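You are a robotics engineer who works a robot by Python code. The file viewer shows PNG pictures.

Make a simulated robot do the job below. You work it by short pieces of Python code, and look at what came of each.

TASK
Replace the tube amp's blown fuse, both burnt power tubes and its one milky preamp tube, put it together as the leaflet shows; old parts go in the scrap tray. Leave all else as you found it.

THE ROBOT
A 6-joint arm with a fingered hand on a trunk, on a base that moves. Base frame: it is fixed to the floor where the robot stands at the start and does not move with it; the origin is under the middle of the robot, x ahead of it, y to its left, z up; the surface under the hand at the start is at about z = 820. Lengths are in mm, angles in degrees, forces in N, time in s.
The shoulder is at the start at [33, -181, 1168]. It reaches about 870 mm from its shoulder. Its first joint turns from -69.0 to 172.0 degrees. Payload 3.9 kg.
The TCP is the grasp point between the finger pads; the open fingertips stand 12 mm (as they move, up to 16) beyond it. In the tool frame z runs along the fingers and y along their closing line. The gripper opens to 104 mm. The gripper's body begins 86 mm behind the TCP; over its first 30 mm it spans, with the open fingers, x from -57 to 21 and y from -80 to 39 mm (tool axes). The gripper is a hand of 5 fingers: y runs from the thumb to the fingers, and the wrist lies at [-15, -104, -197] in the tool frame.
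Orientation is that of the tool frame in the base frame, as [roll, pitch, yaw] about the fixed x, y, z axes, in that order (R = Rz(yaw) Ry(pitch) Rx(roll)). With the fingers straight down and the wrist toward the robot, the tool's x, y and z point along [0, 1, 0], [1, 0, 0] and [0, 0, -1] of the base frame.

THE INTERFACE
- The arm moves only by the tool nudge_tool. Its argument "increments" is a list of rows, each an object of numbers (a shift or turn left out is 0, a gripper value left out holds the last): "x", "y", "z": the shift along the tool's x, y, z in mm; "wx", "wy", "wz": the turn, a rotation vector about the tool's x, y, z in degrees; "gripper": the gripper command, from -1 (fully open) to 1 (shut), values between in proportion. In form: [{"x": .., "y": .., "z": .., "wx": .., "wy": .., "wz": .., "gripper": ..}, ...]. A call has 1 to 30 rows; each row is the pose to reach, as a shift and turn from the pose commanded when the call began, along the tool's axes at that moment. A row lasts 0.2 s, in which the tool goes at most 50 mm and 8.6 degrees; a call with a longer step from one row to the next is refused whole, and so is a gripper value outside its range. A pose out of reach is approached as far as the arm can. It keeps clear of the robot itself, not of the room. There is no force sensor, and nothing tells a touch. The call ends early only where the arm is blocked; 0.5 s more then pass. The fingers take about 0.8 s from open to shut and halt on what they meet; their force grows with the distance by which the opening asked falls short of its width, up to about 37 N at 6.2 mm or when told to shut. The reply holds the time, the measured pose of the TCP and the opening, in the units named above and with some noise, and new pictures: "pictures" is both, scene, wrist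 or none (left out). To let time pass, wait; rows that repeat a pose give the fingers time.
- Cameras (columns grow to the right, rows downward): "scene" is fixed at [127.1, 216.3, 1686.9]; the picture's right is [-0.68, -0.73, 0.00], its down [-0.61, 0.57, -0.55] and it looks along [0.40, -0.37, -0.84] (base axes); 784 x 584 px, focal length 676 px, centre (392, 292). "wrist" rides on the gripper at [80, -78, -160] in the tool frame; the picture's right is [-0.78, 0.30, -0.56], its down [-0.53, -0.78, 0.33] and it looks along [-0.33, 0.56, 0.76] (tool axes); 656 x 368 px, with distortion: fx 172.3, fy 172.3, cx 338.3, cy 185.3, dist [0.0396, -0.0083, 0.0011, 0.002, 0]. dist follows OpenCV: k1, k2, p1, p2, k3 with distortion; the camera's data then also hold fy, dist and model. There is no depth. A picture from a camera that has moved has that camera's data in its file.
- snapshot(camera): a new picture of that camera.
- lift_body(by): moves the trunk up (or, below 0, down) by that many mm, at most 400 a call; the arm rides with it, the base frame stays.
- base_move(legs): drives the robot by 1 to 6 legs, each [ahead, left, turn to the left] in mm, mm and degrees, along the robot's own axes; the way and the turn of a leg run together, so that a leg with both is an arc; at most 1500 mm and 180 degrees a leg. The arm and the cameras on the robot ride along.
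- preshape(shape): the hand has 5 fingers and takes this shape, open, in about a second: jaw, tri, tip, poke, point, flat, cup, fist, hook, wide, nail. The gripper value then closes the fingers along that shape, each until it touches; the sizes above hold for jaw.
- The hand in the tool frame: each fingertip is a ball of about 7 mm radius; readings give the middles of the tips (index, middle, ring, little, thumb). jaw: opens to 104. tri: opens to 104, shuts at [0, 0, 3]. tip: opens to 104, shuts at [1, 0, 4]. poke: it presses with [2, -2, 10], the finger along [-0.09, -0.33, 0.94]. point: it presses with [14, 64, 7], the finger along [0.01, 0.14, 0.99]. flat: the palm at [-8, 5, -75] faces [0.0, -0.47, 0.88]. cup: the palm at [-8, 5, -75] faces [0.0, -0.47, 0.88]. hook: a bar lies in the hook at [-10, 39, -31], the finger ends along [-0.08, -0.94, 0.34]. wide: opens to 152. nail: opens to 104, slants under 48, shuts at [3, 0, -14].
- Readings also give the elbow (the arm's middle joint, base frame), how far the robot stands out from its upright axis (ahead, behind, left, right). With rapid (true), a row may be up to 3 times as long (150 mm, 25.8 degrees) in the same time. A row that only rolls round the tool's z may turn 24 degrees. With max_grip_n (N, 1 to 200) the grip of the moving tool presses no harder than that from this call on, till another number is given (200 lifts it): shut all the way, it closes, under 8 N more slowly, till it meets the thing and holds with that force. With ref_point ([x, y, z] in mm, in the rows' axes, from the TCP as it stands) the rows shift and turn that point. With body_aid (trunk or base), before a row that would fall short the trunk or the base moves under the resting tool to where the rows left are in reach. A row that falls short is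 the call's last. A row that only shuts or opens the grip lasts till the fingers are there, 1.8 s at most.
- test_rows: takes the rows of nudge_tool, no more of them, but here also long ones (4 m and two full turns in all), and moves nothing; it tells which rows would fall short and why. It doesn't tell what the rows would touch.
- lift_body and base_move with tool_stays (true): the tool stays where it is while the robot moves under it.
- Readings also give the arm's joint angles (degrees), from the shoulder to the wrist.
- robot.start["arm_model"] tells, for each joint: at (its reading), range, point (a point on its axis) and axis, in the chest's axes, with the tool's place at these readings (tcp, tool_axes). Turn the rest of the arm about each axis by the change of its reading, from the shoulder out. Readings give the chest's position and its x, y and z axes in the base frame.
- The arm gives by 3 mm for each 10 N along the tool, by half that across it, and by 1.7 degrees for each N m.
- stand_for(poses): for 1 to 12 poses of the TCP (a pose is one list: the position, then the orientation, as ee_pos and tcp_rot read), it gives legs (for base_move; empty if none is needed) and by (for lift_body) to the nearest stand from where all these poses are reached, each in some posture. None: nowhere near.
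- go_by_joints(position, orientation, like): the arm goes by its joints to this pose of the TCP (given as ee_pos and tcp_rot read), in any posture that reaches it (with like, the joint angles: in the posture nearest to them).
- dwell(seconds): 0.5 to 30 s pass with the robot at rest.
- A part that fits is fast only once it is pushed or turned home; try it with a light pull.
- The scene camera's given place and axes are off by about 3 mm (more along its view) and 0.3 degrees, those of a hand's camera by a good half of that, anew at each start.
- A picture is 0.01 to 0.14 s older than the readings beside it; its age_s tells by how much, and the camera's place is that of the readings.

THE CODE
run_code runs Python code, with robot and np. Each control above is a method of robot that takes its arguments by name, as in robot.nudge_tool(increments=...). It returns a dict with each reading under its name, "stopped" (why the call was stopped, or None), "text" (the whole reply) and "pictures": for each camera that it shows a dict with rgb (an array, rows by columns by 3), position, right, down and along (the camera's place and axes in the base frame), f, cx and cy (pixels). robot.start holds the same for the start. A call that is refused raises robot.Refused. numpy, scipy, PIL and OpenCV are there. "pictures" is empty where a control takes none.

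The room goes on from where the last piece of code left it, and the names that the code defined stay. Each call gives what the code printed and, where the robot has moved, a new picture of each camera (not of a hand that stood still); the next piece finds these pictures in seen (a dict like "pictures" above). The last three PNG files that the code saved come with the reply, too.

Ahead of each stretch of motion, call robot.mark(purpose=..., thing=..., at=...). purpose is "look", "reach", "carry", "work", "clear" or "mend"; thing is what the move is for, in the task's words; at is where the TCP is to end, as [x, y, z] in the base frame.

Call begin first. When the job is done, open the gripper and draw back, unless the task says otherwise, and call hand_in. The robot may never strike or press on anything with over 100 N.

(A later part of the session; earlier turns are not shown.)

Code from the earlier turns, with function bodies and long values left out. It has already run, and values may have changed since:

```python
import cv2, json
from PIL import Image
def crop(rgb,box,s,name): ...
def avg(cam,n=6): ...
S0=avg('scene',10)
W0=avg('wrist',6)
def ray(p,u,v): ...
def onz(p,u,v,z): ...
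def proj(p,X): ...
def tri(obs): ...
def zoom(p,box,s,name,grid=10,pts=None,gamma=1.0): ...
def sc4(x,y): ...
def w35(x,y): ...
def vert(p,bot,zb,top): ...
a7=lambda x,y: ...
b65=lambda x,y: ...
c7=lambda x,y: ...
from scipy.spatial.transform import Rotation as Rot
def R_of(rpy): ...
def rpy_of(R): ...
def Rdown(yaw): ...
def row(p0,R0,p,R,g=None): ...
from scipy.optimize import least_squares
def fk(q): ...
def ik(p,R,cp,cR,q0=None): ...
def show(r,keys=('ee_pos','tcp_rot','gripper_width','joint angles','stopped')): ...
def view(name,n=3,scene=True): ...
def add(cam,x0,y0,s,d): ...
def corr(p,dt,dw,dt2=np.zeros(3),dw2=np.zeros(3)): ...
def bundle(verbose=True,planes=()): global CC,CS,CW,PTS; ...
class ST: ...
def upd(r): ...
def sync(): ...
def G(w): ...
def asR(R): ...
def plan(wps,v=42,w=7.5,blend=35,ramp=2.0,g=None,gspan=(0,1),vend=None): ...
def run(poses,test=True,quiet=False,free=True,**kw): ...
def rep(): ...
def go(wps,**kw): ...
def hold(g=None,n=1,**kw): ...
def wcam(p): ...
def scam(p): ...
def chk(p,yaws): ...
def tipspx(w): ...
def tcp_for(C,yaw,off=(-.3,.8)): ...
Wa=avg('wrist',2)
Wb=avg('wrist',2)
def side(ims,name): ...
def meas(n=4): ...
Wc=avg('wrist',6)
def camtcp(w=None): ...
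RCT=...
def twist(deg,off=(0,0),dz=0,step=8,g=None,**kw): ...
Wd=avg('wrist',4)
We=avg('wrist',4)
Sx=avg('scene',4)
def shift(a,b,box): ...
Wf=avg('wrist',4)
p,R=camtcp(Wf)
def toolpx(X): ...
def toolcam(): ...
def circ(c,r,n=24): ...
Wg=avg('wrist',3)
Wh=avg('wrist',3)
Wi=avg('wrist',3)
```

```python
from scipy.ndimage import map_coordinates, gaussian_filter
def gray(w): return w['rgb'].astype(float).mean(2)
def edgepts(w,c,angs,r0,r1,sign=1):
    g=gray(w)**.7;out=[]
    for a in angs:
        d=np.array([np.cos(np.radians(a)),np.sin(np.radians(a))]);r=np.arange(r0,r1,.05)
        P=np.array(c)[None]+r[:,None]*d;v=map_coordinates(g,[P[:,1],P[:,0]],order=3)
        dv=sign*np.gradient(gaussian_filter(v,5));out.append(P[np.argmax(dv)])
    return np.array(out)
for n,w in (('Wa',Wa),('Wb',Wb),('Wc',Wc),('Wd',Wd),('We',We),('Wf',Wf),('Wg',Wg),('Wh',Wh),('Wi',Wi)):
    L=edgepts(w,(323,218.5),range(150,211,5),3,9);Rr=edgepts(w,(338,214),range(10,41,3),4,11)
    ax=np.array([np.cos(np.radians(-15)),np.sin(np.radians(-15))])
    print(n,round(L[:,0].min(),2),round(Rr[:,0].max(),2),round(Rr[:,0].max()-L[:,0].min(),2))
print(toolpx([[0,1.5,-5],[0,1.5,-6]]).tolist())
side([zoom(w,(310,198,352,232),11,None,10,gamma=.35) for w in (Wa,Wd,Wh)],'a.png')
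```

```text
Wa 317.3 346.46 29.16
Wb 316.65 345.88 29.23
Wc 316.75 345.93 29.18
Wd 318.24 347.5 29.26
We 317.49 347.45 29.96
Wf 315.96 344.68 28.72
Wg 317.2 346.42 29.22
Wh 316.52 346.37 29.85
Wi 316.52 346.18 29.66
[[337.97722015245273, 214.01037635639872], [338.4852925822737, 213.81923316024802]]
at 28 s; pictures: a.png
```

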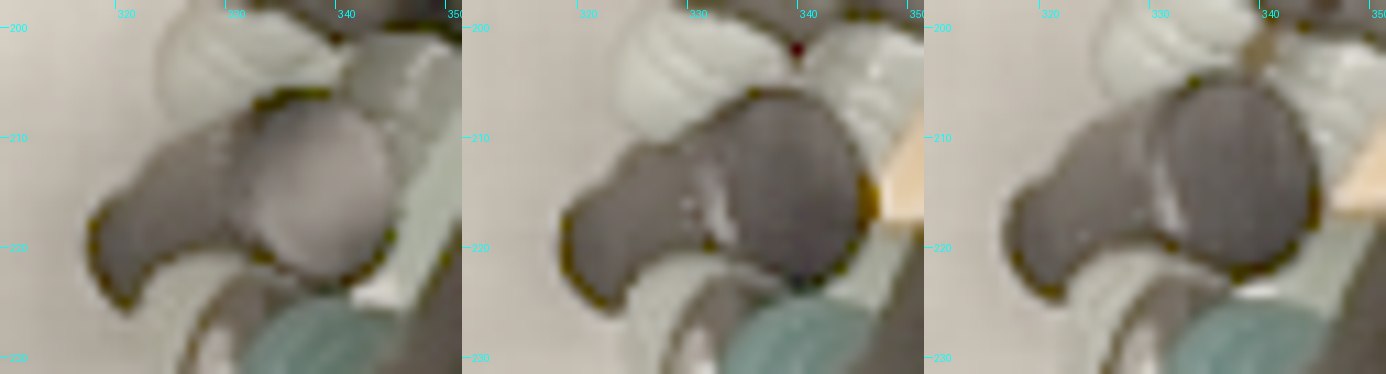

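```python
def twist_poses(p,R,deg,off=(0,0),dz=0,step=10,g=None,dxy=(0,0),zlate=False):
    c=p+R@np.array([off[0],off[1],0]);n=max(3,int(np.ceil(abs(deg)/step))+1);out=[]
    for k in range(1,n+1):
        f=np.interp(k/n,[0,1/n,1-1/n,1],[0,.5/(n-1),1-.5/(n-1),1])
        Q=Rot.from_euler('z',deg*f,degrees=True).as_matrix()
        out.append((c+Q@(p-c)+[dxy[0]*f,dxy[1]*f,dz*(f**3 if zlate else f)],Q@R,g))
    return out
def caplen(w):
    L=edgepts(w,(323,218.5),range(150,211,5),3,9);Rr=edgepts(w,(338,214),range(10,41,3),4,11)
    return round(L[:,0].min(),2),round(Rr[:,0].max(),2),round(Rr[:,0].max()-L[:,0].min(),2)
OFFC=(-.3,1.5)
ps=[(ST.cp_+[0,0,-4.5],ST.cR_,None),(ST.cp_+[0,0,-4.5],ST.cR_,G(24))]
ps+=twist_poses(ps[-1][0],ST.cR_,-62,OFFC,step=18)
run(ps)
hold(g=1,max_grip_n=22,quiet=True)
Wj=avg('wrist',2)
run(twist_poses(ST.cp_,ST.cR_,62,OFFC,dz=4.5,step=12,zlate=True))
Wk=avg('wrist',3)
print(ST.r['fingertips'],camtcp(Wk)[0],caplen(Wj),caplen(Wk))
side([zoom(w,(310,198,352,232),11,None,10,gamma=.35) for w in (Wa,Wh,Wk)],'a.png')
```

```text
pos [ 467.9 -161.9  903.2] rot [179.9, -0.2, -10.1] w 21.9 | err [ 1.1  0.3 -1.7] [-0.13 -0.18 -0.1 ] | q [  19.    3.    0.   82.  -35. -109.   97.] chest z 1338.0
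pos [ 465.6 -162.3  905.7] rot [179.8, 0.4, 52.1] w 11.6 | err [ 0.35  0.17 -3.7 ] [-0.44  0.09  0.1 ] | q [  2.  12.   0. 106. -15. -82.  46.] chest z 1338.3
[[9.9, 13.3, 4.5], [-9.5, 14.6, 4.2], [-25.2, -4.4, -65.3], [-37.3, -5.6, -71.0], [-0.9, -12.9, 2.7]] [ 465.6 -162.8  905.6] (np.float64(316.65), np.float64(346.37), np.float64(29.72)) (np.float64(316.52), np.float64(346.47), np.float64(29.94))
at 33 s; pictures: scene, wrist, a.png
```

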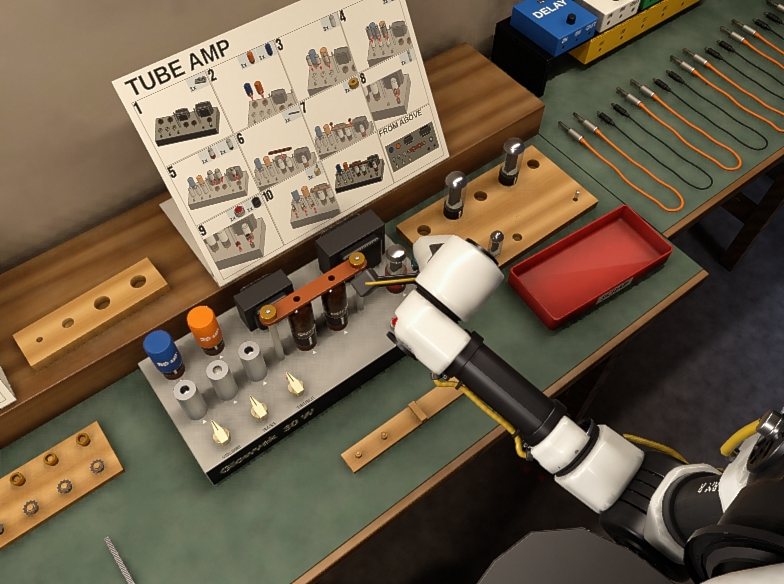

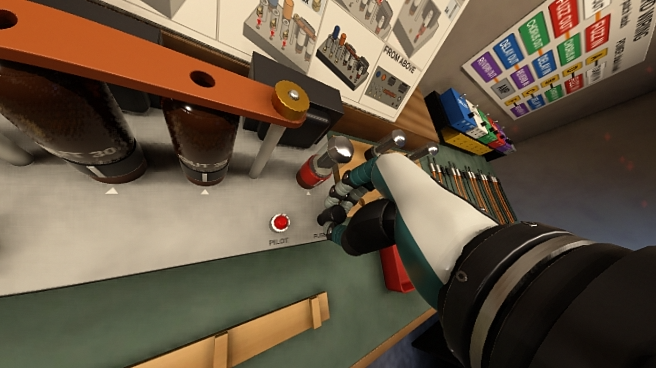

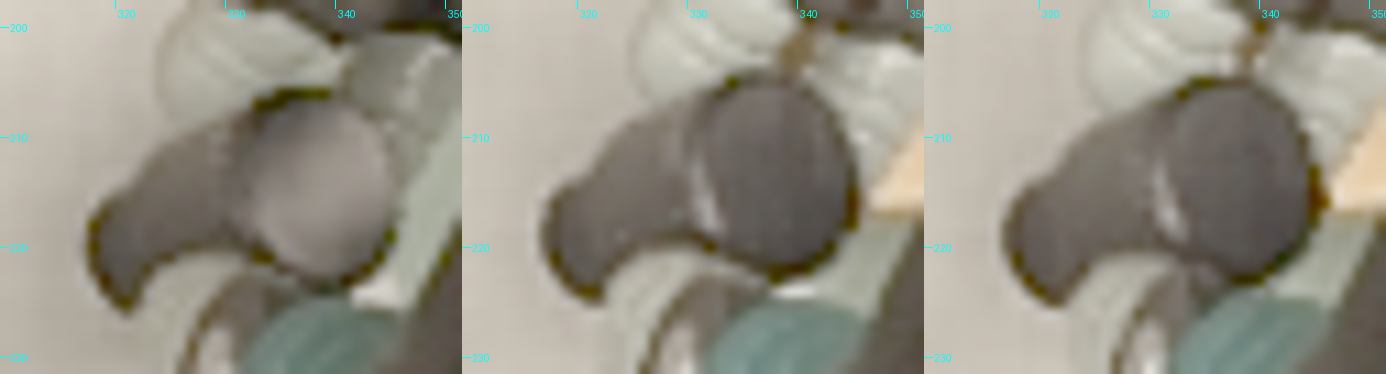

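```python
def fitcyl_top(w,c0,angs,r=10.):
    pts=edgepts(w,c0,angs,5,12)
    return pts
for n,w in (('Wd',Wd),('We',We),('Wh',Wh),('Wi',Wi),('Wk',Wk)):
    base=edgepts(w,(323,218.5),range(120,231,10),3,9)
    top=edgepts(w,(337.5,213.5),range(-100,-19,10),5.5,11)
    top2=edgepts(w,(337.5,213.5),range(25,56,10),5.5,11)
    # back-project: base circle on the chassis, top circle at free height with the same axis
    cam=toolcam()
    def fitc(pts,z,r):
        X=np.array([onz(cam,u,v,z) for u,v in pts]);s=least_squares(lambda c:np.linalg.norm(X[:,:2]-c,axis=1)-r,[0,1.]);return s.x,np.std(s.fun)
    cb,e=fitc(base,32.5,7.);ct,e2=fitc(np.r_[top,top2],-4,10.)
    print(n,cb.round(2).tolist(),round(e,2),ct.round(2).tolist(),round(e2,2),'diff',(ct-cb).round(2).tolist())
ims=[zoom(w,(310,198,352,232),11,None,10,gamma=.3) for w in (Wd,Wi,Wk,Wf,Wg,Wj)]
o=Image.new('RGB',(462*3,374*2))
for i,m in enumerate(ims): o.paste(m,(462*(i%3),374*(i//3)))
o.save('a.png')
```

```text
Wd [-1.93, 2.74] 0.17 [-2.38, 2.98] 0.14 diff [-0.45, 0.24]
We [-1.45, 1.92] 0.11 [-2.05, 1.86] 0.34 diff [-0.6, -0.06]
Wh [0.54, 2.77] 0.12 [-0.79, 3.67] 0.34 diff [-1.33, 0.9]
Wi [0.62, 2.75] 0.09 [-0.79, 3.1] 0.27 diff [-1.41, 0.35]
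Wk [0.42, 2.55] 0.15 [-0.88, 3.17] 0.27 diff [-1.3, 0.62]
at 33 s; pictures: a.png
```

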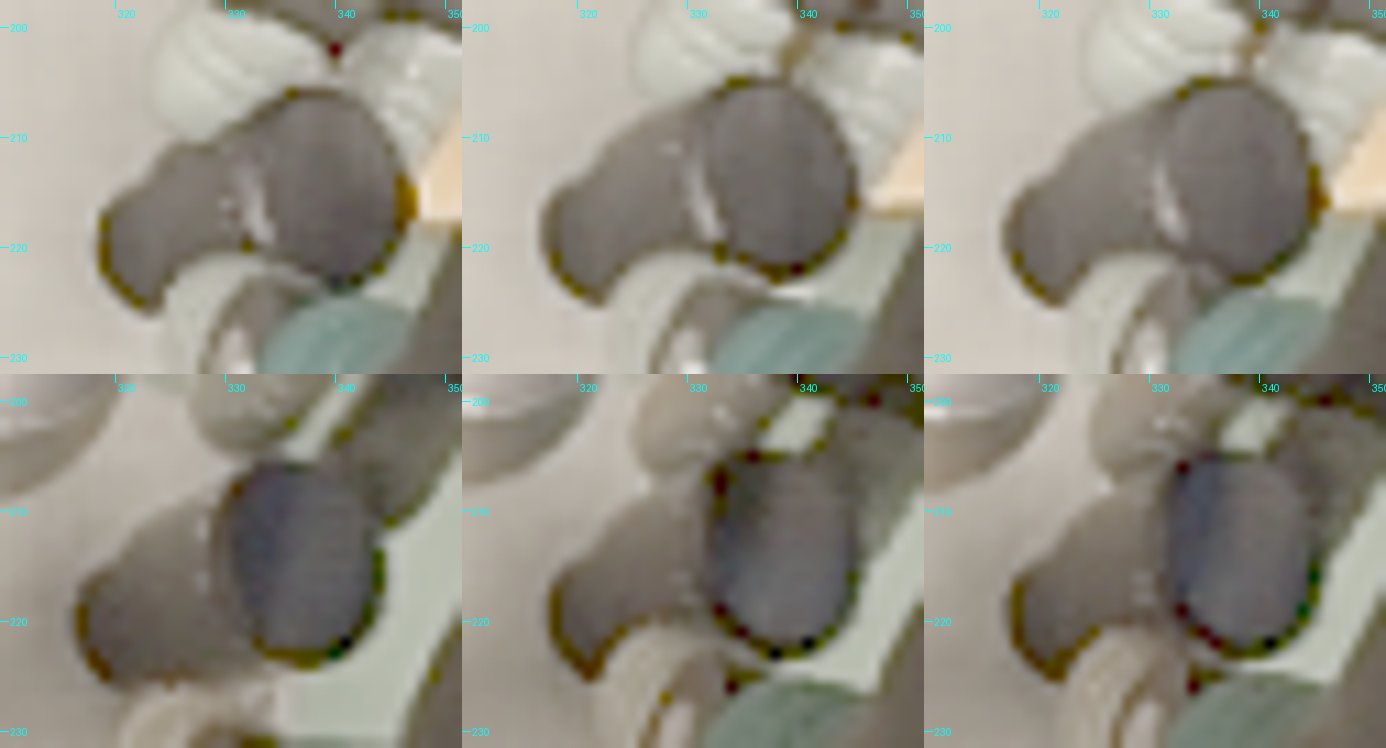

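```python
ps=[(ST.cp_+[0,0,-4.0],ST.cR_,None),(ST.cp_+[0,0,-4.0],ST.cR_,G(26))]
ps+=twist_poses(ps[-1][0],ST.cR_,-62,OFFC,step=18)
run(ps)
Wl=avg('wrist',5);Sl=avg('scene',8)
side([zoom(w,(310,198,352,232),14,None,10,gamma=.3) for w in (Wf,Wl)],'a.png')
side([zoom(w,(408,275,450,320),16,None,5,gamma=.45) for w in (S0,Sl)],'b.png')
```

```text
pos [ 467.7 -159.7  905. ] rot [179.6, 0.0, -10.1] w 25.1 | err [ 0.9  2.5 -0.4] [-0.39  0.07 -0.1 ] | q [  20.    3.    0.   82.  -35. -109.   97.] chest z 1338.8
at 36 s; pictures: scene, wrist, a.png, b.png
```

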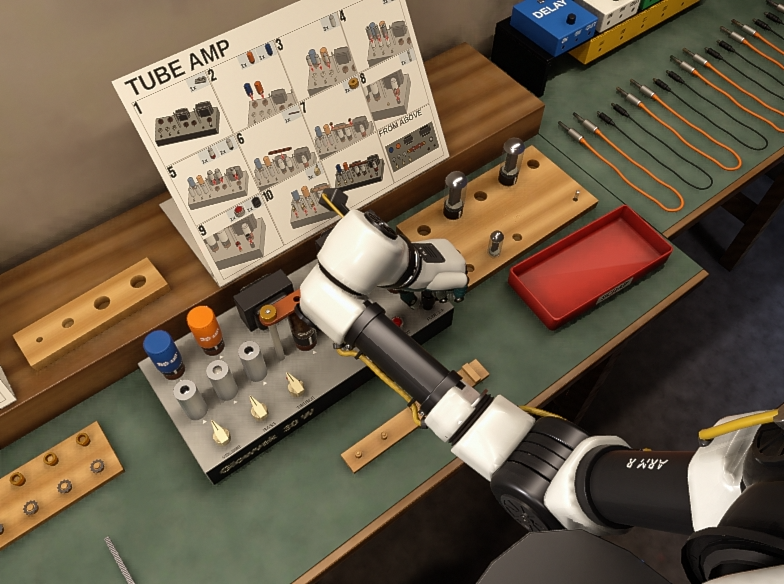

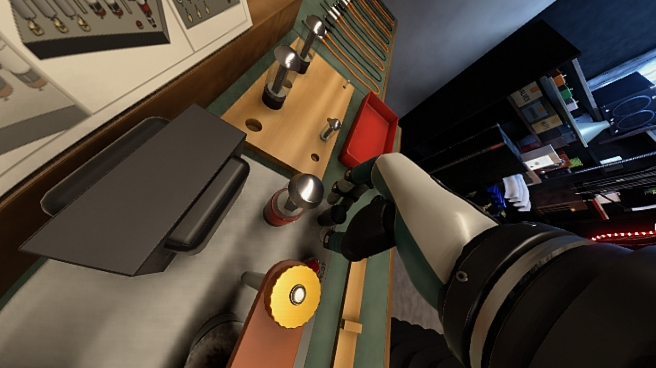

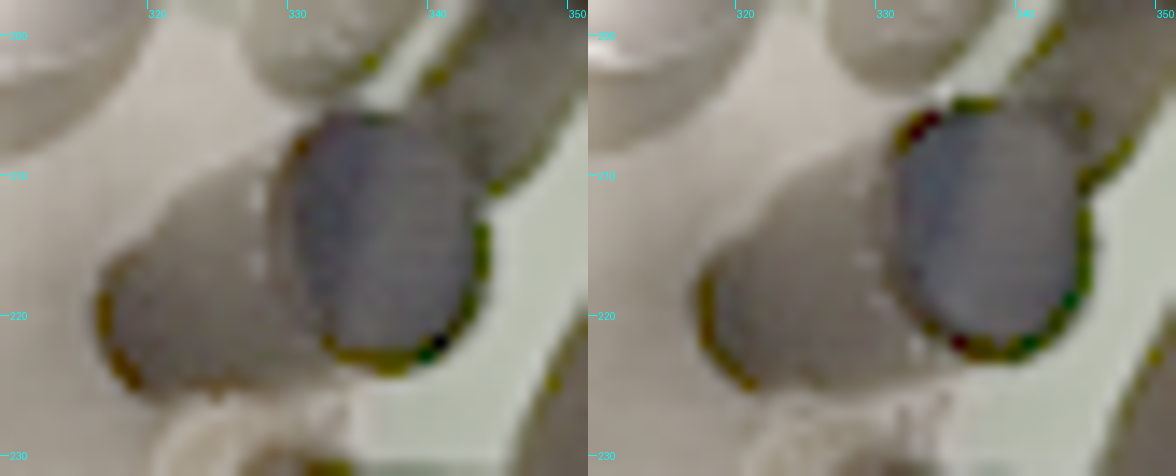

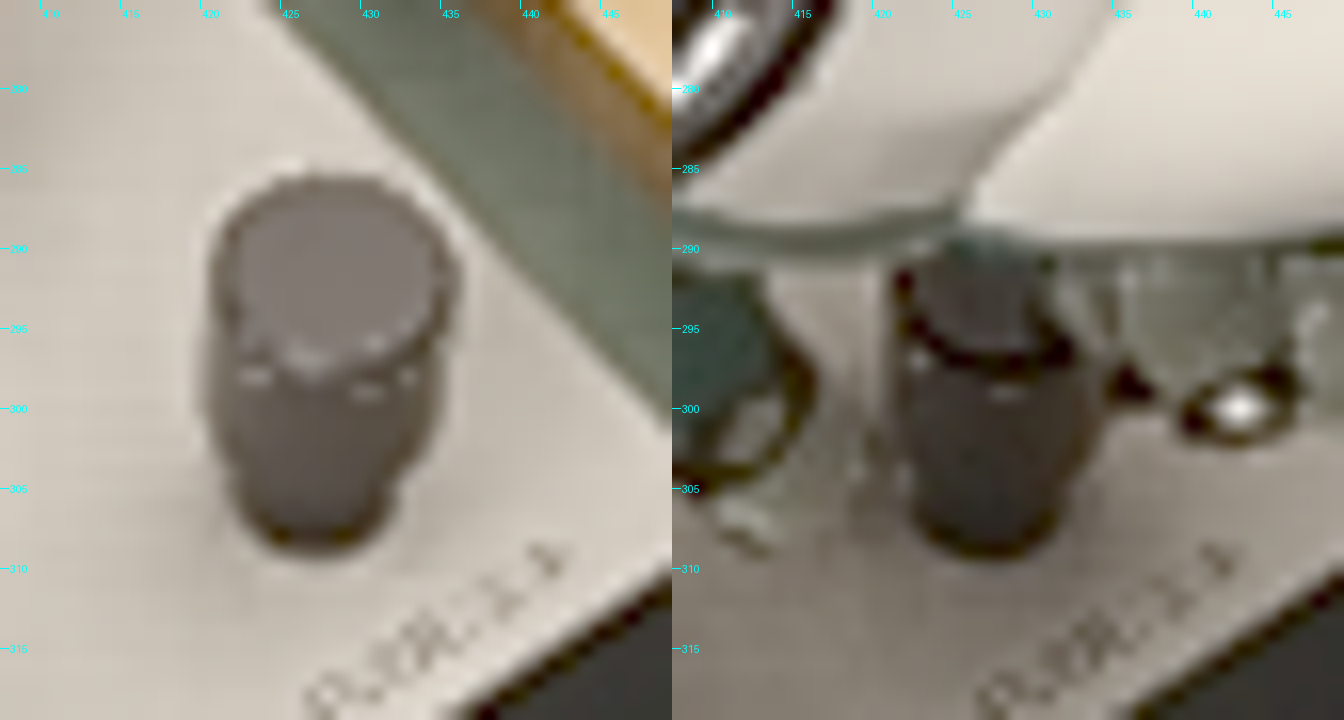

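```python
go([(ST.cp_+[0,0,-1.5],)],v=3,ramp=1,quiet=True)
hold(g=1,max_grip_n=35)
z0=ST.cp_[2]
for dz in (6,3,3):
    go([(ST.cp_+[0,0,dz],)],v=3,ramp=1)
    w=avg('wrist',2);print(ST.cp_[2]-z0,camtcp(w)[0],caplen(w),ST.r['fingertips'])
    if ST.p[2]-ST.cp_[2]>-2: break
side([zoom(x,(305,190,360,245),12,None,10,gamma=.4) for x in (Wl,w)],'a.png')
```

```text
pos [ 468.9 -160.   904. ] rot [179.4, 0.0, -9.9] w 10.1 | err [2.1 2.2 0.1] [-0.59  0.1   0.1 ] | q [  19.    3.    0.   82.  -35. -108.   96.] chest z 1337.5
pos [ 468.2 -160.4  904.1] rot [179.6, 0.2, -9.8] w 9.5 | err [ 1.4  1.8 -5.8] [-0.36  0.27  0.2 ] | q [  19.    3.    0.   82.  -35. -109.   96.] chest z 1338.0
6.0 [ 467.1 -161.7  904.4] (np.float64(316.75), np.float64(346.22), np.float64(29.47)) [[9.9, 12.9, 4.0], [-9.4, 14.0, 4.4], [-25.3, -5.3, -65.5], [-37.1, -6.0, -70.7], [0.1, -12.9, 2.4]]
pos [ 467.8 -160.2  904.6] rot [179.7, 0.3, -9.7] w 9.4 | err [ 1.   2.  -8.3] [-0.24  0.35  0.3 ] | q [  19.    3.    0.   82.  -35. -109.   96.] chest z 1337.4
9.0 [ 466.8 -161.5  904.9] (np.float64(316.5), np.float64(345.93), np.float64(29.43)) [[9.9, 12.9, 4.0], [-9.4, 14.0, 4.4], [-25.3, -5.3, -65.5], [-37.1, -6.0, -70.7], [1.6, -11.5, 2.2]]
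pos [ 467.7 -159.8  904.7] rot [179.8, 0.4, -9.7] w 8.3 | err [  0.9   2.4 -11.2] [-0.13  0.43  0.3 ] | q [  19.    3.    0.   83.  -35. -109.   96.] chest z 1337.4
12.0 [ 468.9 -160.9  906.2] (np.float64(316.33), np.float64(347.06), np.float64(30.73)) [[10.0, 13.2, 5.8], [-11.0, 12.9, 4.1], [-25.3, -3.8, -65.8], [-37.1, -6.0, -70.7], [1.6, -11.5, 2.2]]
at 41 s; pictures: scene, wrist, a.png
```

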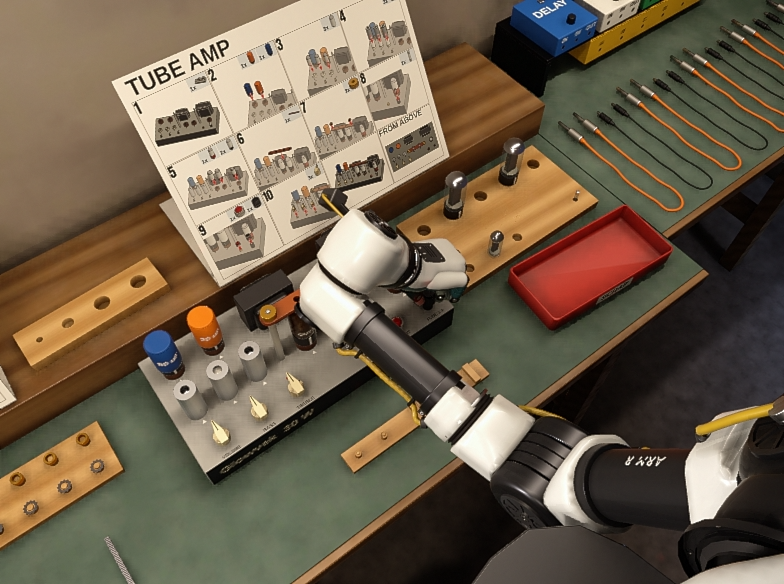

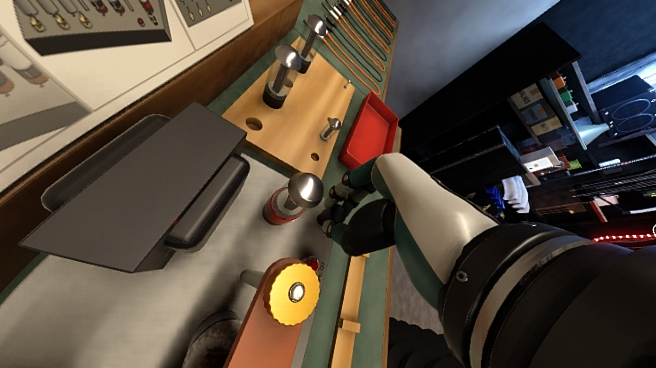

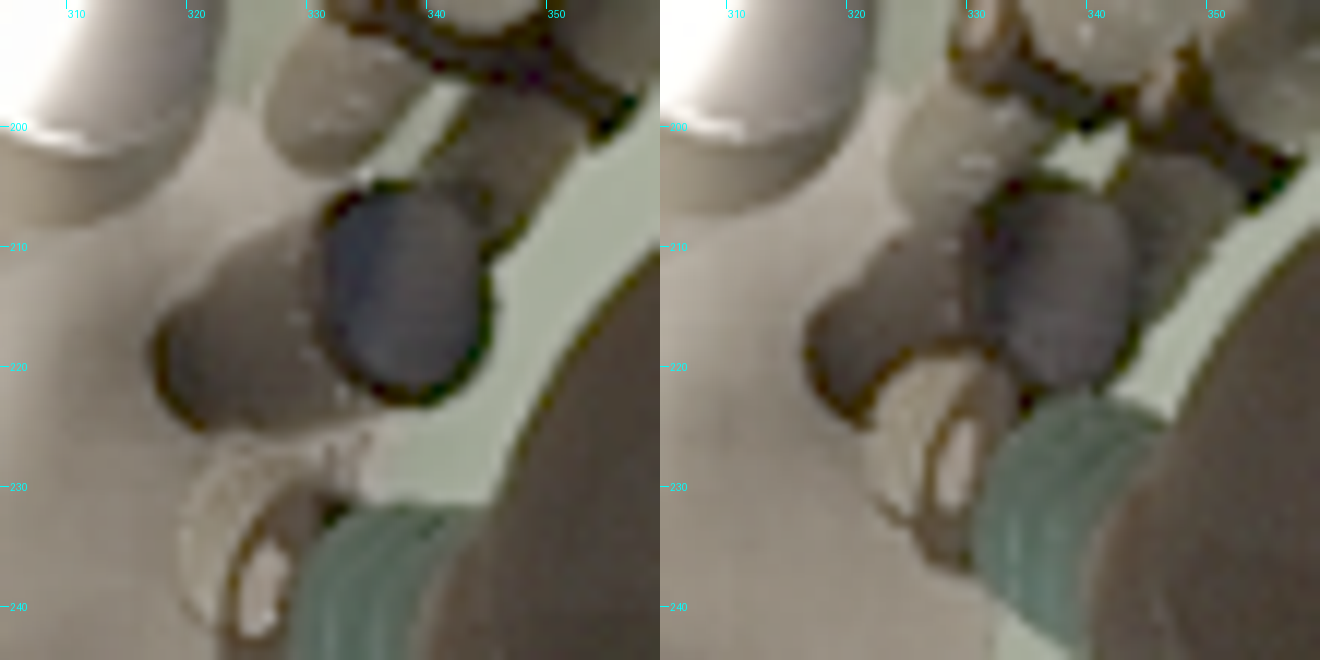

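```python
def zerr():
    w=robot.snapshot(camera='wrist')['pictures']['wrist']
    return (ST.p[2]+camtcp(w)[0][2])/2-ST.cp_[2]
go([(ST.cp_+[0,0,-9],)],v=5,ramp=1,max_grip_n=22)
run(twist_poses(ST.cp_,ST.cR_,64,OFFC,dz=1,step=13))
TOT=152+64
w=avg('wrist',2);print(TOT,'zerr',round(zerr(),1),caplen(w))
def stroke(deg,off,pull=3.5,open_w=25,grip=22,drop=None):
    drop=pull if drop is None else drop
    p=ST.cp_+[0,0,-drop]
    ps=[(p,ST.cR_,None),(p,ST.cR_,G(open_w))]+twist_poses(p,ST.cR_,-deg,off,step=20)
    run(ps,quiet=True)
    hold(g=1,max_grip_n=grip,quiet=True)
    p=ST.cp_+[0,0,pull]
    ps=twist_poses(ST.cp_,ST.cR_,deg,off,step=14)
    ps=[(a+[0,0,pull*min(1,(i+1)/2)],b,c) for i,(a,b,c) in enumerate(ps)]
    run(ps)
if zerr()<-1.8:
    stroke(64,OFFC);TOT+=64
    w=avg('wrist',2);print(TOT,'zerr',round(zerr(),1),caplen(w))
side([zoom(x,(305,190,360,245),12,None,10,gamma=.4) for x in (Wk,w)],'a.png')
```

```text
pos [ 467.2 -161.5  904.5] rot [179.5, 0.2, -9.8] w 10.1 | err [ 0.4  0.7 -2.4] [-0.46  0.28  0.2 ] | q [  19.    3.    0.   82.  -35. -109.   96.] chest z 1339.0
pos [ 465.9 -161.8  904.6] rot [179.7, 0.3, 54.3] w 10.0 | err [ 0.69  0.7  -3.3 ] [-0.42 -0.07  0.3 ] | q [  1.  13.   0. 107. -14. -81.  45.] chest z 1337.2
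216 zerr -2.7 (np.float64(316.05), np.float64(346.48), np.float64(30.43))
pos [ 465.  -162.5  904.8] rot [-180.0, 0.2, 54.2] w 12.7 | err [-0.21  0.   -3.1 ] [-0.16  0.12  0.2 ] | q [  1.  13.   0. 107. -13. -81.  45.] chest z 1338.0
280 zerr -3.1 (np.float64(316.47), np.float64(347.23), np.float64(30.75))
at 49 s; pictures: scene, wrist, a.png
```

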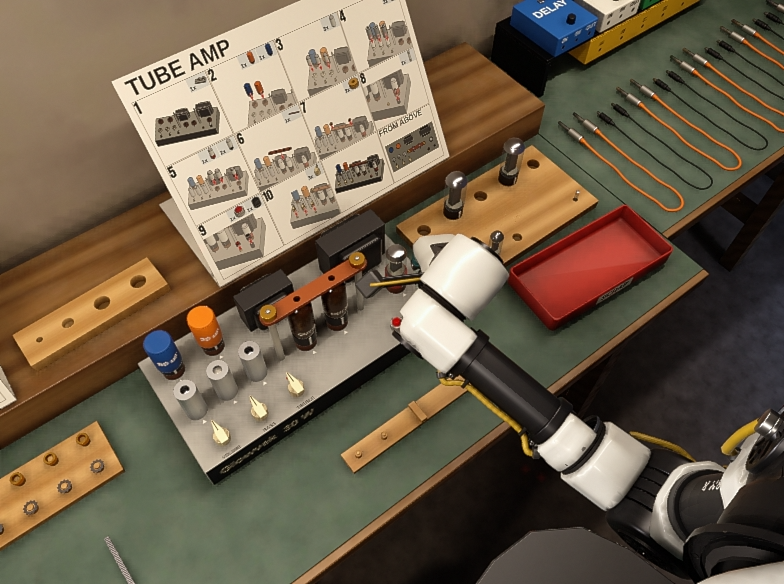

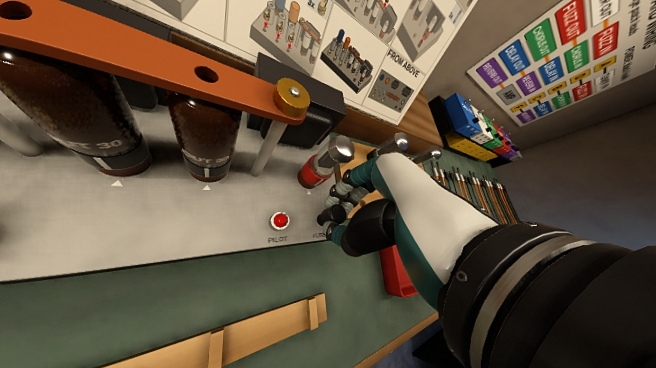

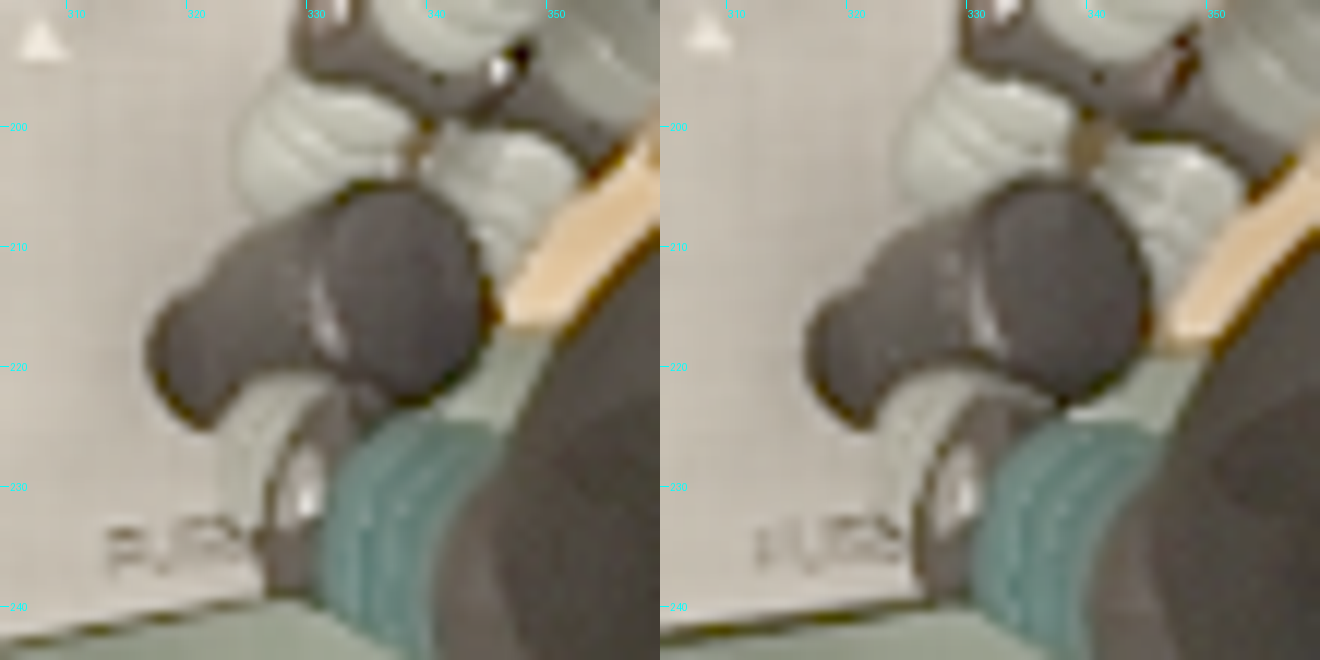

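```python
def capdiff(w):
    base=edgepts(w,(323,218.5),range(120,231,10),3,9)
    top=edgepts(w,(337.5,213.),range(-100,-19,10),5.5,11);top2=edgepts(w,(337.5,213.),range(25,56,10),5.5,11)
    cam=toolcam()
    def fitc(pts,z,r):
        X=np.array([onz(cam,u,v,z) for u,v in pts]);s=least_squares(lambda c:np.linalg.norm(X[:,:2]-c,axis=1)-r,[0,1.],loss='soft_l1',f_scale=.2);return s.x
    d=fitc(np.r_[top,top2],-4,10.)-fitc(base,32.5,7.)
    return d.round(2).tolist(),round((d[1]-d[0])/1.02,2)
for n,x in (('Wd',Wd),('Wh',Wh),('Wk',Wk),('280',w)): print(n,capdiff(x))
for i in range(2):
    stroke(64,OFFC);TOT+=64
    w=avg('wrist',3);ze=zerr();print(TOT,'zerr',round(ze,1),capdiff(w))
    if ze>-1.5: break
side([zoom(x,(305,190,360,245),12,None,10,gamma=.4) for x in (Wk,w)],'a.png')
```

```text
Wd ([-0.35, 0.26], np.float64(0.59))
Wh ([-1.34, 0.84], np.float64(2.14))
Wk ([-1.38, 0.67], np.float64(2.01))
280 ([-1.64, 0.96], np.float64(2.55))
pos [ 464.7 -162.4  904.2] rot [180.0, 0.3, 53.7] w 11.2 | err [-0.51  0.1  -3.7 ] [-0.24  0.18 -0.3 ] | q [  1.  12.   0. 106. -14. -81.  45.] chest z 1338.3
344 zerr -3.6 ([-2.03, 1.16], np.float64(3.13))
pos [ 466.2 -161.3  905.2] rot [180.0, 0.4, 54.1] w 12.1 | err [ 0.99  1.2  -2.7 ] [-0.32  0.23  0.1 ] | q [  1.  12.   0. 107. -14. -81.  45.] chest z 1337.1
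408 zerr -2.3 ([-1.65, 1.35], np.float64(2.94))
at 60 s; pictures: scene, wrist, a.png
```

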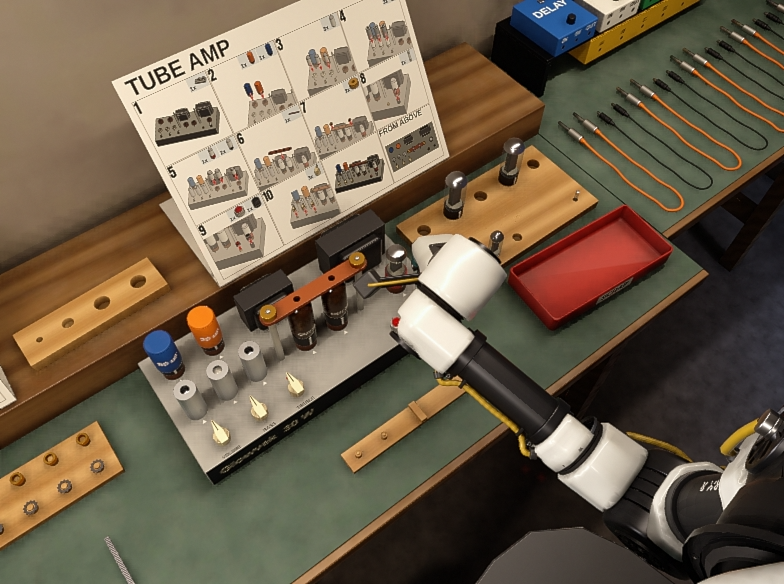

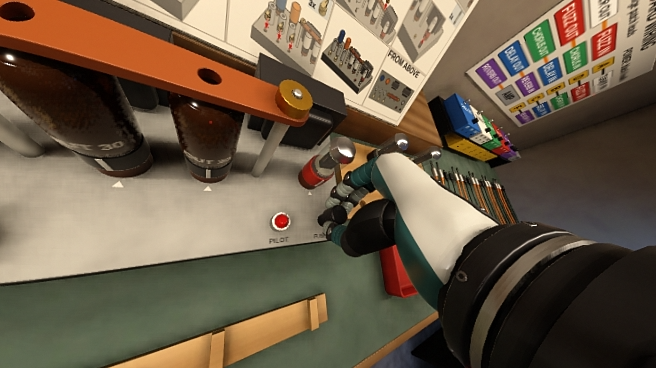

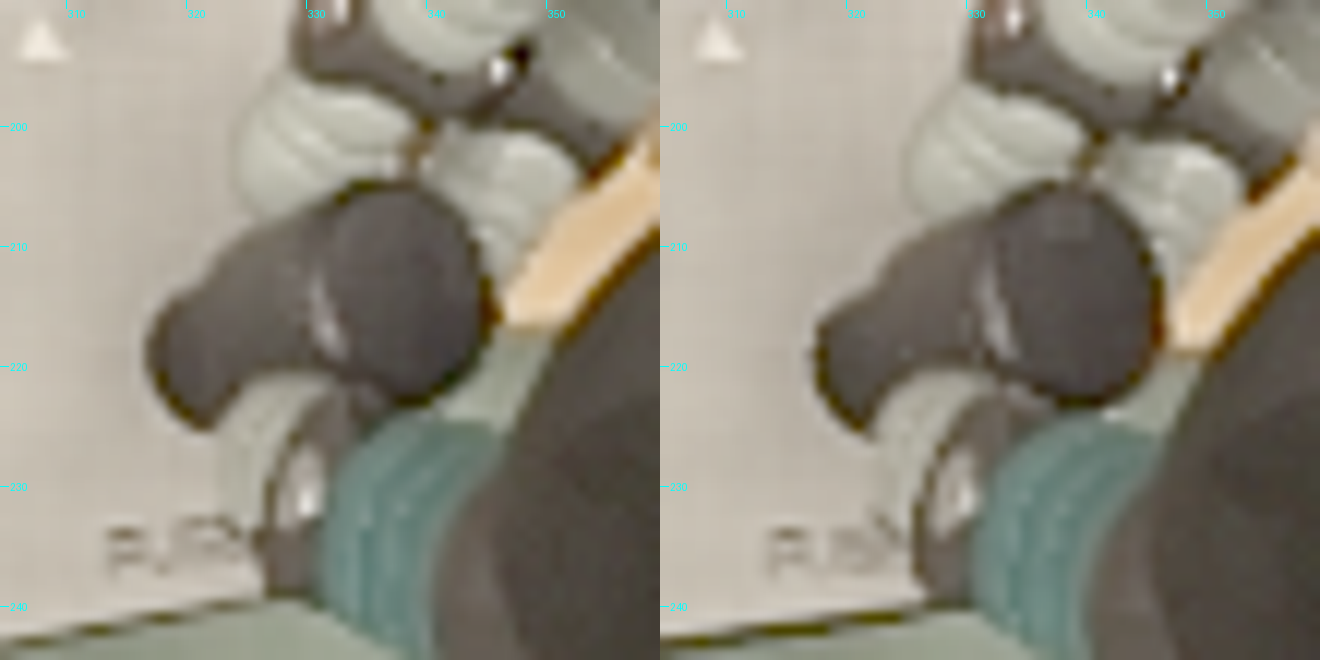

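```python
for i in range(3):
    stroke(64,OFFC,pull=4.0,drop=3.3 if i==0 else 3.8);TOT+=64
    w=avg('wrist',3);ze=zerr();cd=capdiff(w);print(TOT,'zerr',round(ze,1),cd)
    if ze>-1.7 or cd[1]>5: break
side([zoom(x,(305,190,360,245),12,None,10,gamma=.4) for x in (Wk,w)],'a.png')
```

```text
Traceback (most recent call last):
  File "code31", line 3, in <module>
    stroke(64,OFFC,pull=4.0,drop=3.3 if i==0 else 3.8);TOT+=64
    ~~~~~~^^^^^^^^^^^^^^^^^^^^^^^^^^^^^^^^^^^^^^^^^^^^
  File "code29", line 18, in stroke
    run(ps)
    ~~~^^^^
  File "code14", line 44, in run
    r=robot.nudge_tool(increments=[row(ST.cp_,ST.cR_,p,R,g) for p,R,g in ch],**kw)
Refused: row 2 steps farther than a row can; nothing moved
at 63 s; pictures: scene, wrist
```

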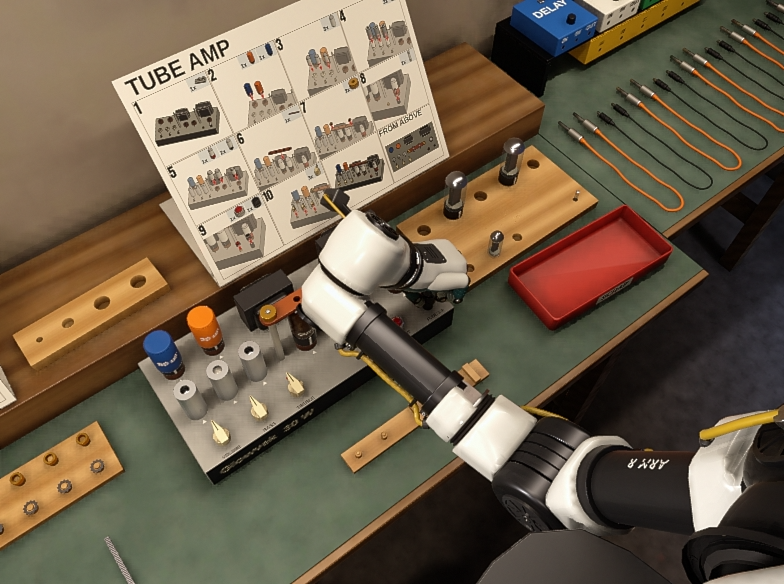

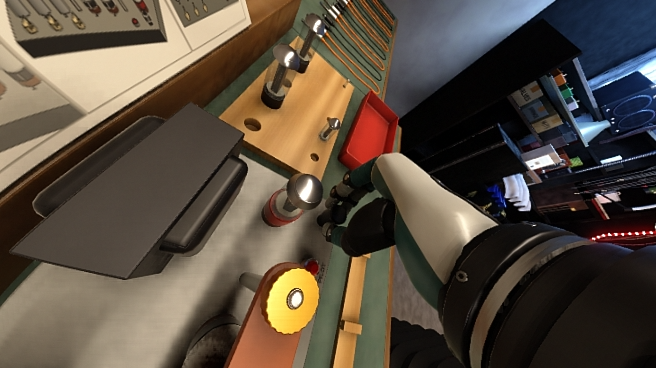

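```python
def turn(deg,off,pull,step=14):
    ps=twist_poses(ST.cp_,ST.cR_,deg,off,step=step)
    k=max(2,int(np.ceil(abs(pull)/1.4)))
    ps=[(a+[0,0,pull*min(1,(i+1)/k)],b,c) for i,(a,b,c) in enumerate(ps)]
    run(ps)
def stroke(deg,off,pull=3.5,open_w=25,grip=22,drop=None):
    drop=pull if drop is None else drop
    p=ST.cp_+[0,0,-drop]
    ps=[(p,ST.cR_,None),(p,ST.cR_,G(open_w))]+twist_poses(p,ST.cR_,-deg,off,step=20)
    run(ps,quiet=True)
    hold(g=1,max_grip_n=grip,quiet=True)
    turn(deg,off,pull)
for i in range(3):
    if i==0: turn(64,OFFC,4.0)
    else: stroke(64,OFFC,pull=4.0,drop=3.8)
    TOT+=64
    w=avg('wrist',3);ze=zerr();cd=capdiff(w);print(TOT,'zerr',round(ze,1),cd)
    if ze>-1.7 or cd[1]>5: break
side([zoom(x,(305,190,360,245),12,None,10,gamma=.4) for x in (Wk,w)],'a.png')
```

```text
pos [ 466.7 -162.8  905.6] rot [179.7, 0.3, 54.1] w 11.1 | err [ 1.49 -0.3  -3.  ] [-0.42 -0.07  0.1 ] | q [  1.  13.   0. 107. -14. -81.  45.] chest z 1337.4
472 zerr -3.6 ([-2.25, 1.42], np.float64(3.59))
pos [ 464.6 -161.5  904.7] rot [180.0, 0.5, 54.1] w 13.0 | err [-0.61  1.   -4.1 ] [-0.4   0.29  0.1 ] | q [  1.  12.   0. 107. -14. -81.  44.] chest z 1338.0
536 zerr -3.5 ([-2.22, 1.47], np.float64(3.62))
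pos [ 465.2 -162.6  905.7] rot [-179.9, 0.4, 54.0] w 11.5 | err [-0.01 -0.1  -3.3 ] [-0.26  0.32 -0.  ] | q [  1.  13.   0. 107. -14. -81.  45.] chest z 1337.7
600 zerr -3.9 ([-2.32, 1.54], np.float64(3.78))
at 76 s; pictures: scene, wrist, a.png
```

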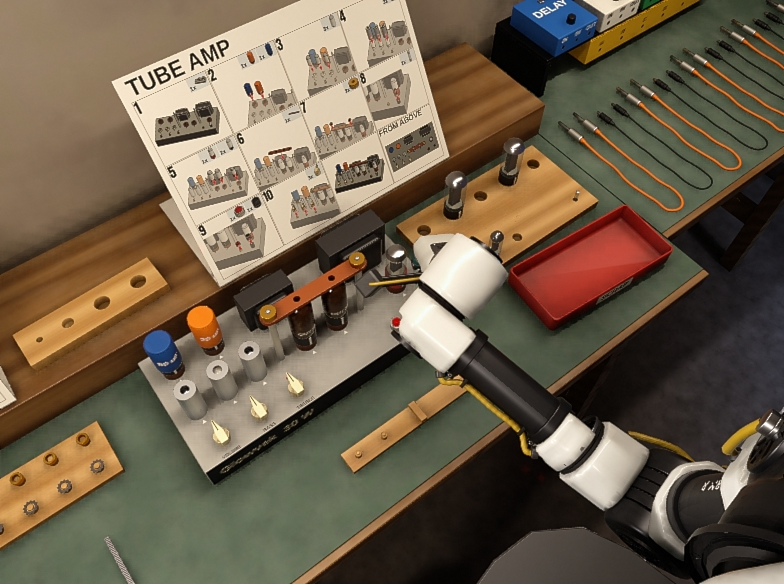

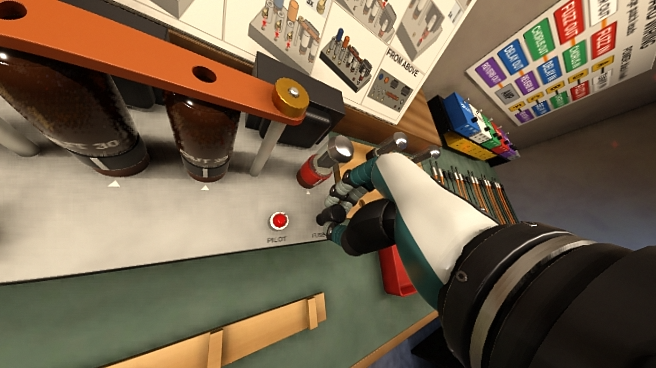

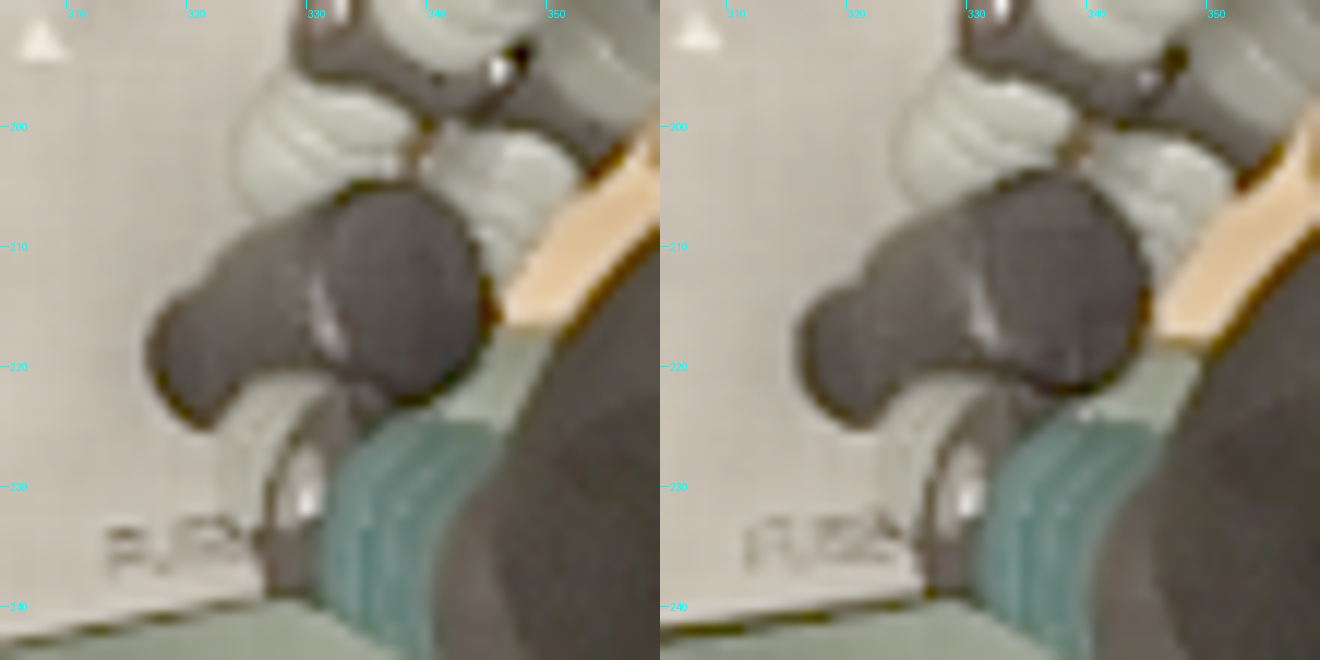

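```python
for i in range(4):
    stroke(64,OFFC,pull=4.0,drop=3.8)
    TOT+=64
    w=avg('wrist',3);ze=zerr();cd=capdiff(w);print(TOT,'zerr',round(ze,1),cd)
    if ze>-1.9 or cd[1]>6: break
side([zoom(x,(305,190,360,245),12,None,10,gamma=.4) for x in (Wk,w)],'a.png')
```

```text
pos [ 465.3 -161.9  905.7] rot [-180.0, 0.5, 53.8] w 12.0 | err [ 0.09  0.6  -3.5 ] [-0.4   0.29 -0.2 ] | q [  1.  12.   0. 107. -14. -81.  45.] chest z 1337.3
664 zerr -3.2 ([-2.37, 1.73], np.float64(4.02))
pos [ 464.6 -161.1  908.7] rot [179.8, 0.5, 53.9] w 14.3 | err [-0.61  1.4  -0.7 ] [-0.52  0.13 -0.1 ] | q [  1.  13.   0. 107. -14. -82.  45.] chest z 1337.7
728 zerr -0.4 ([-3.83, 2.94], np.float64(6.64))
at 87 s; pictures: scene, wrist, a.png
```

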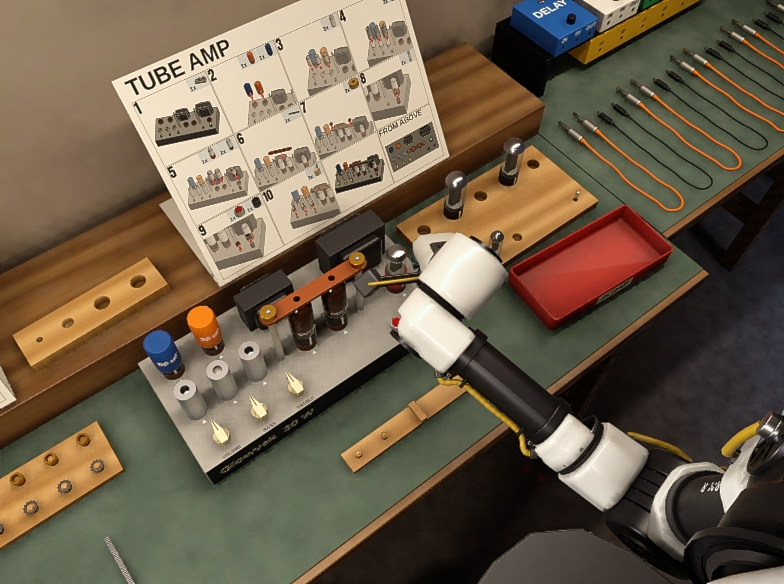

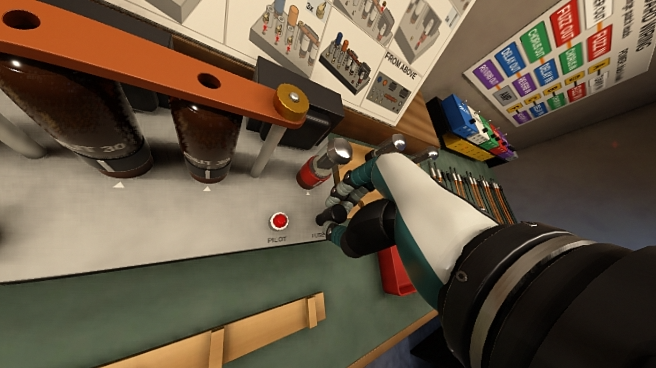

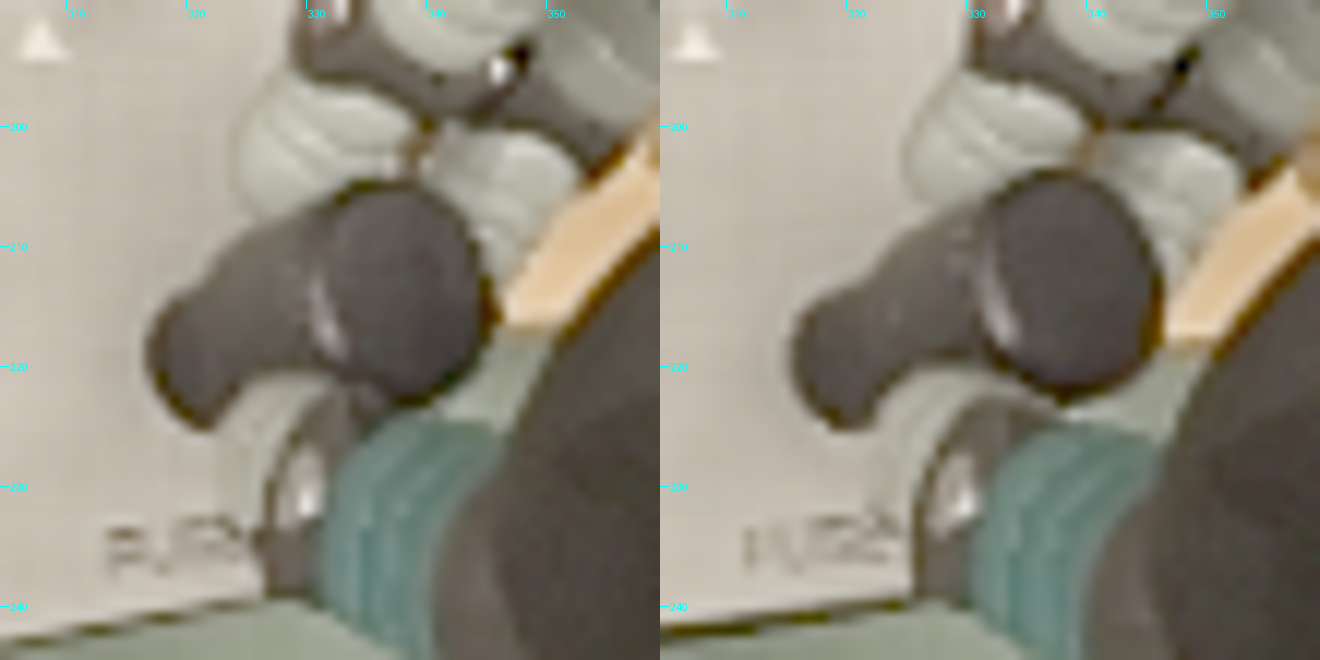

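```python
CAPFREE=(ST.cp_.copy(),ST.cR_.copy());Wcapfree=w
robot.mark(purpose='carry',thing='fuse cap',at=[375,-228,838])
go([(ST.cp_+[0,0,32],)],v=9)
W4=view('W4',4)
side([zoom(W4,(285,180,365,260),12,None,10,gamma=.5)],'a.png')
print(ST.r['fingertips'])
```

```text
pos [ 465.6 -161.2  940.3] rot [179.8, 0.4, 53.8] w 13.9 | err [ 0.39  1.3  -1.1 ] [-0.44  0.07 -0.2 ] | q [  3.  14.   0. 111. -12. -87.  43.] chest z 1337.7
[[9.0, 13.9, 3.8], [-8.8, 14.1, 3.7], [-25.3, -3.4, -66.4], [-37.7, -4.8, -70.3], [-1.5, -14.5, 2.1]]
at 89 s; pictures: scene, wrist, a.png
```

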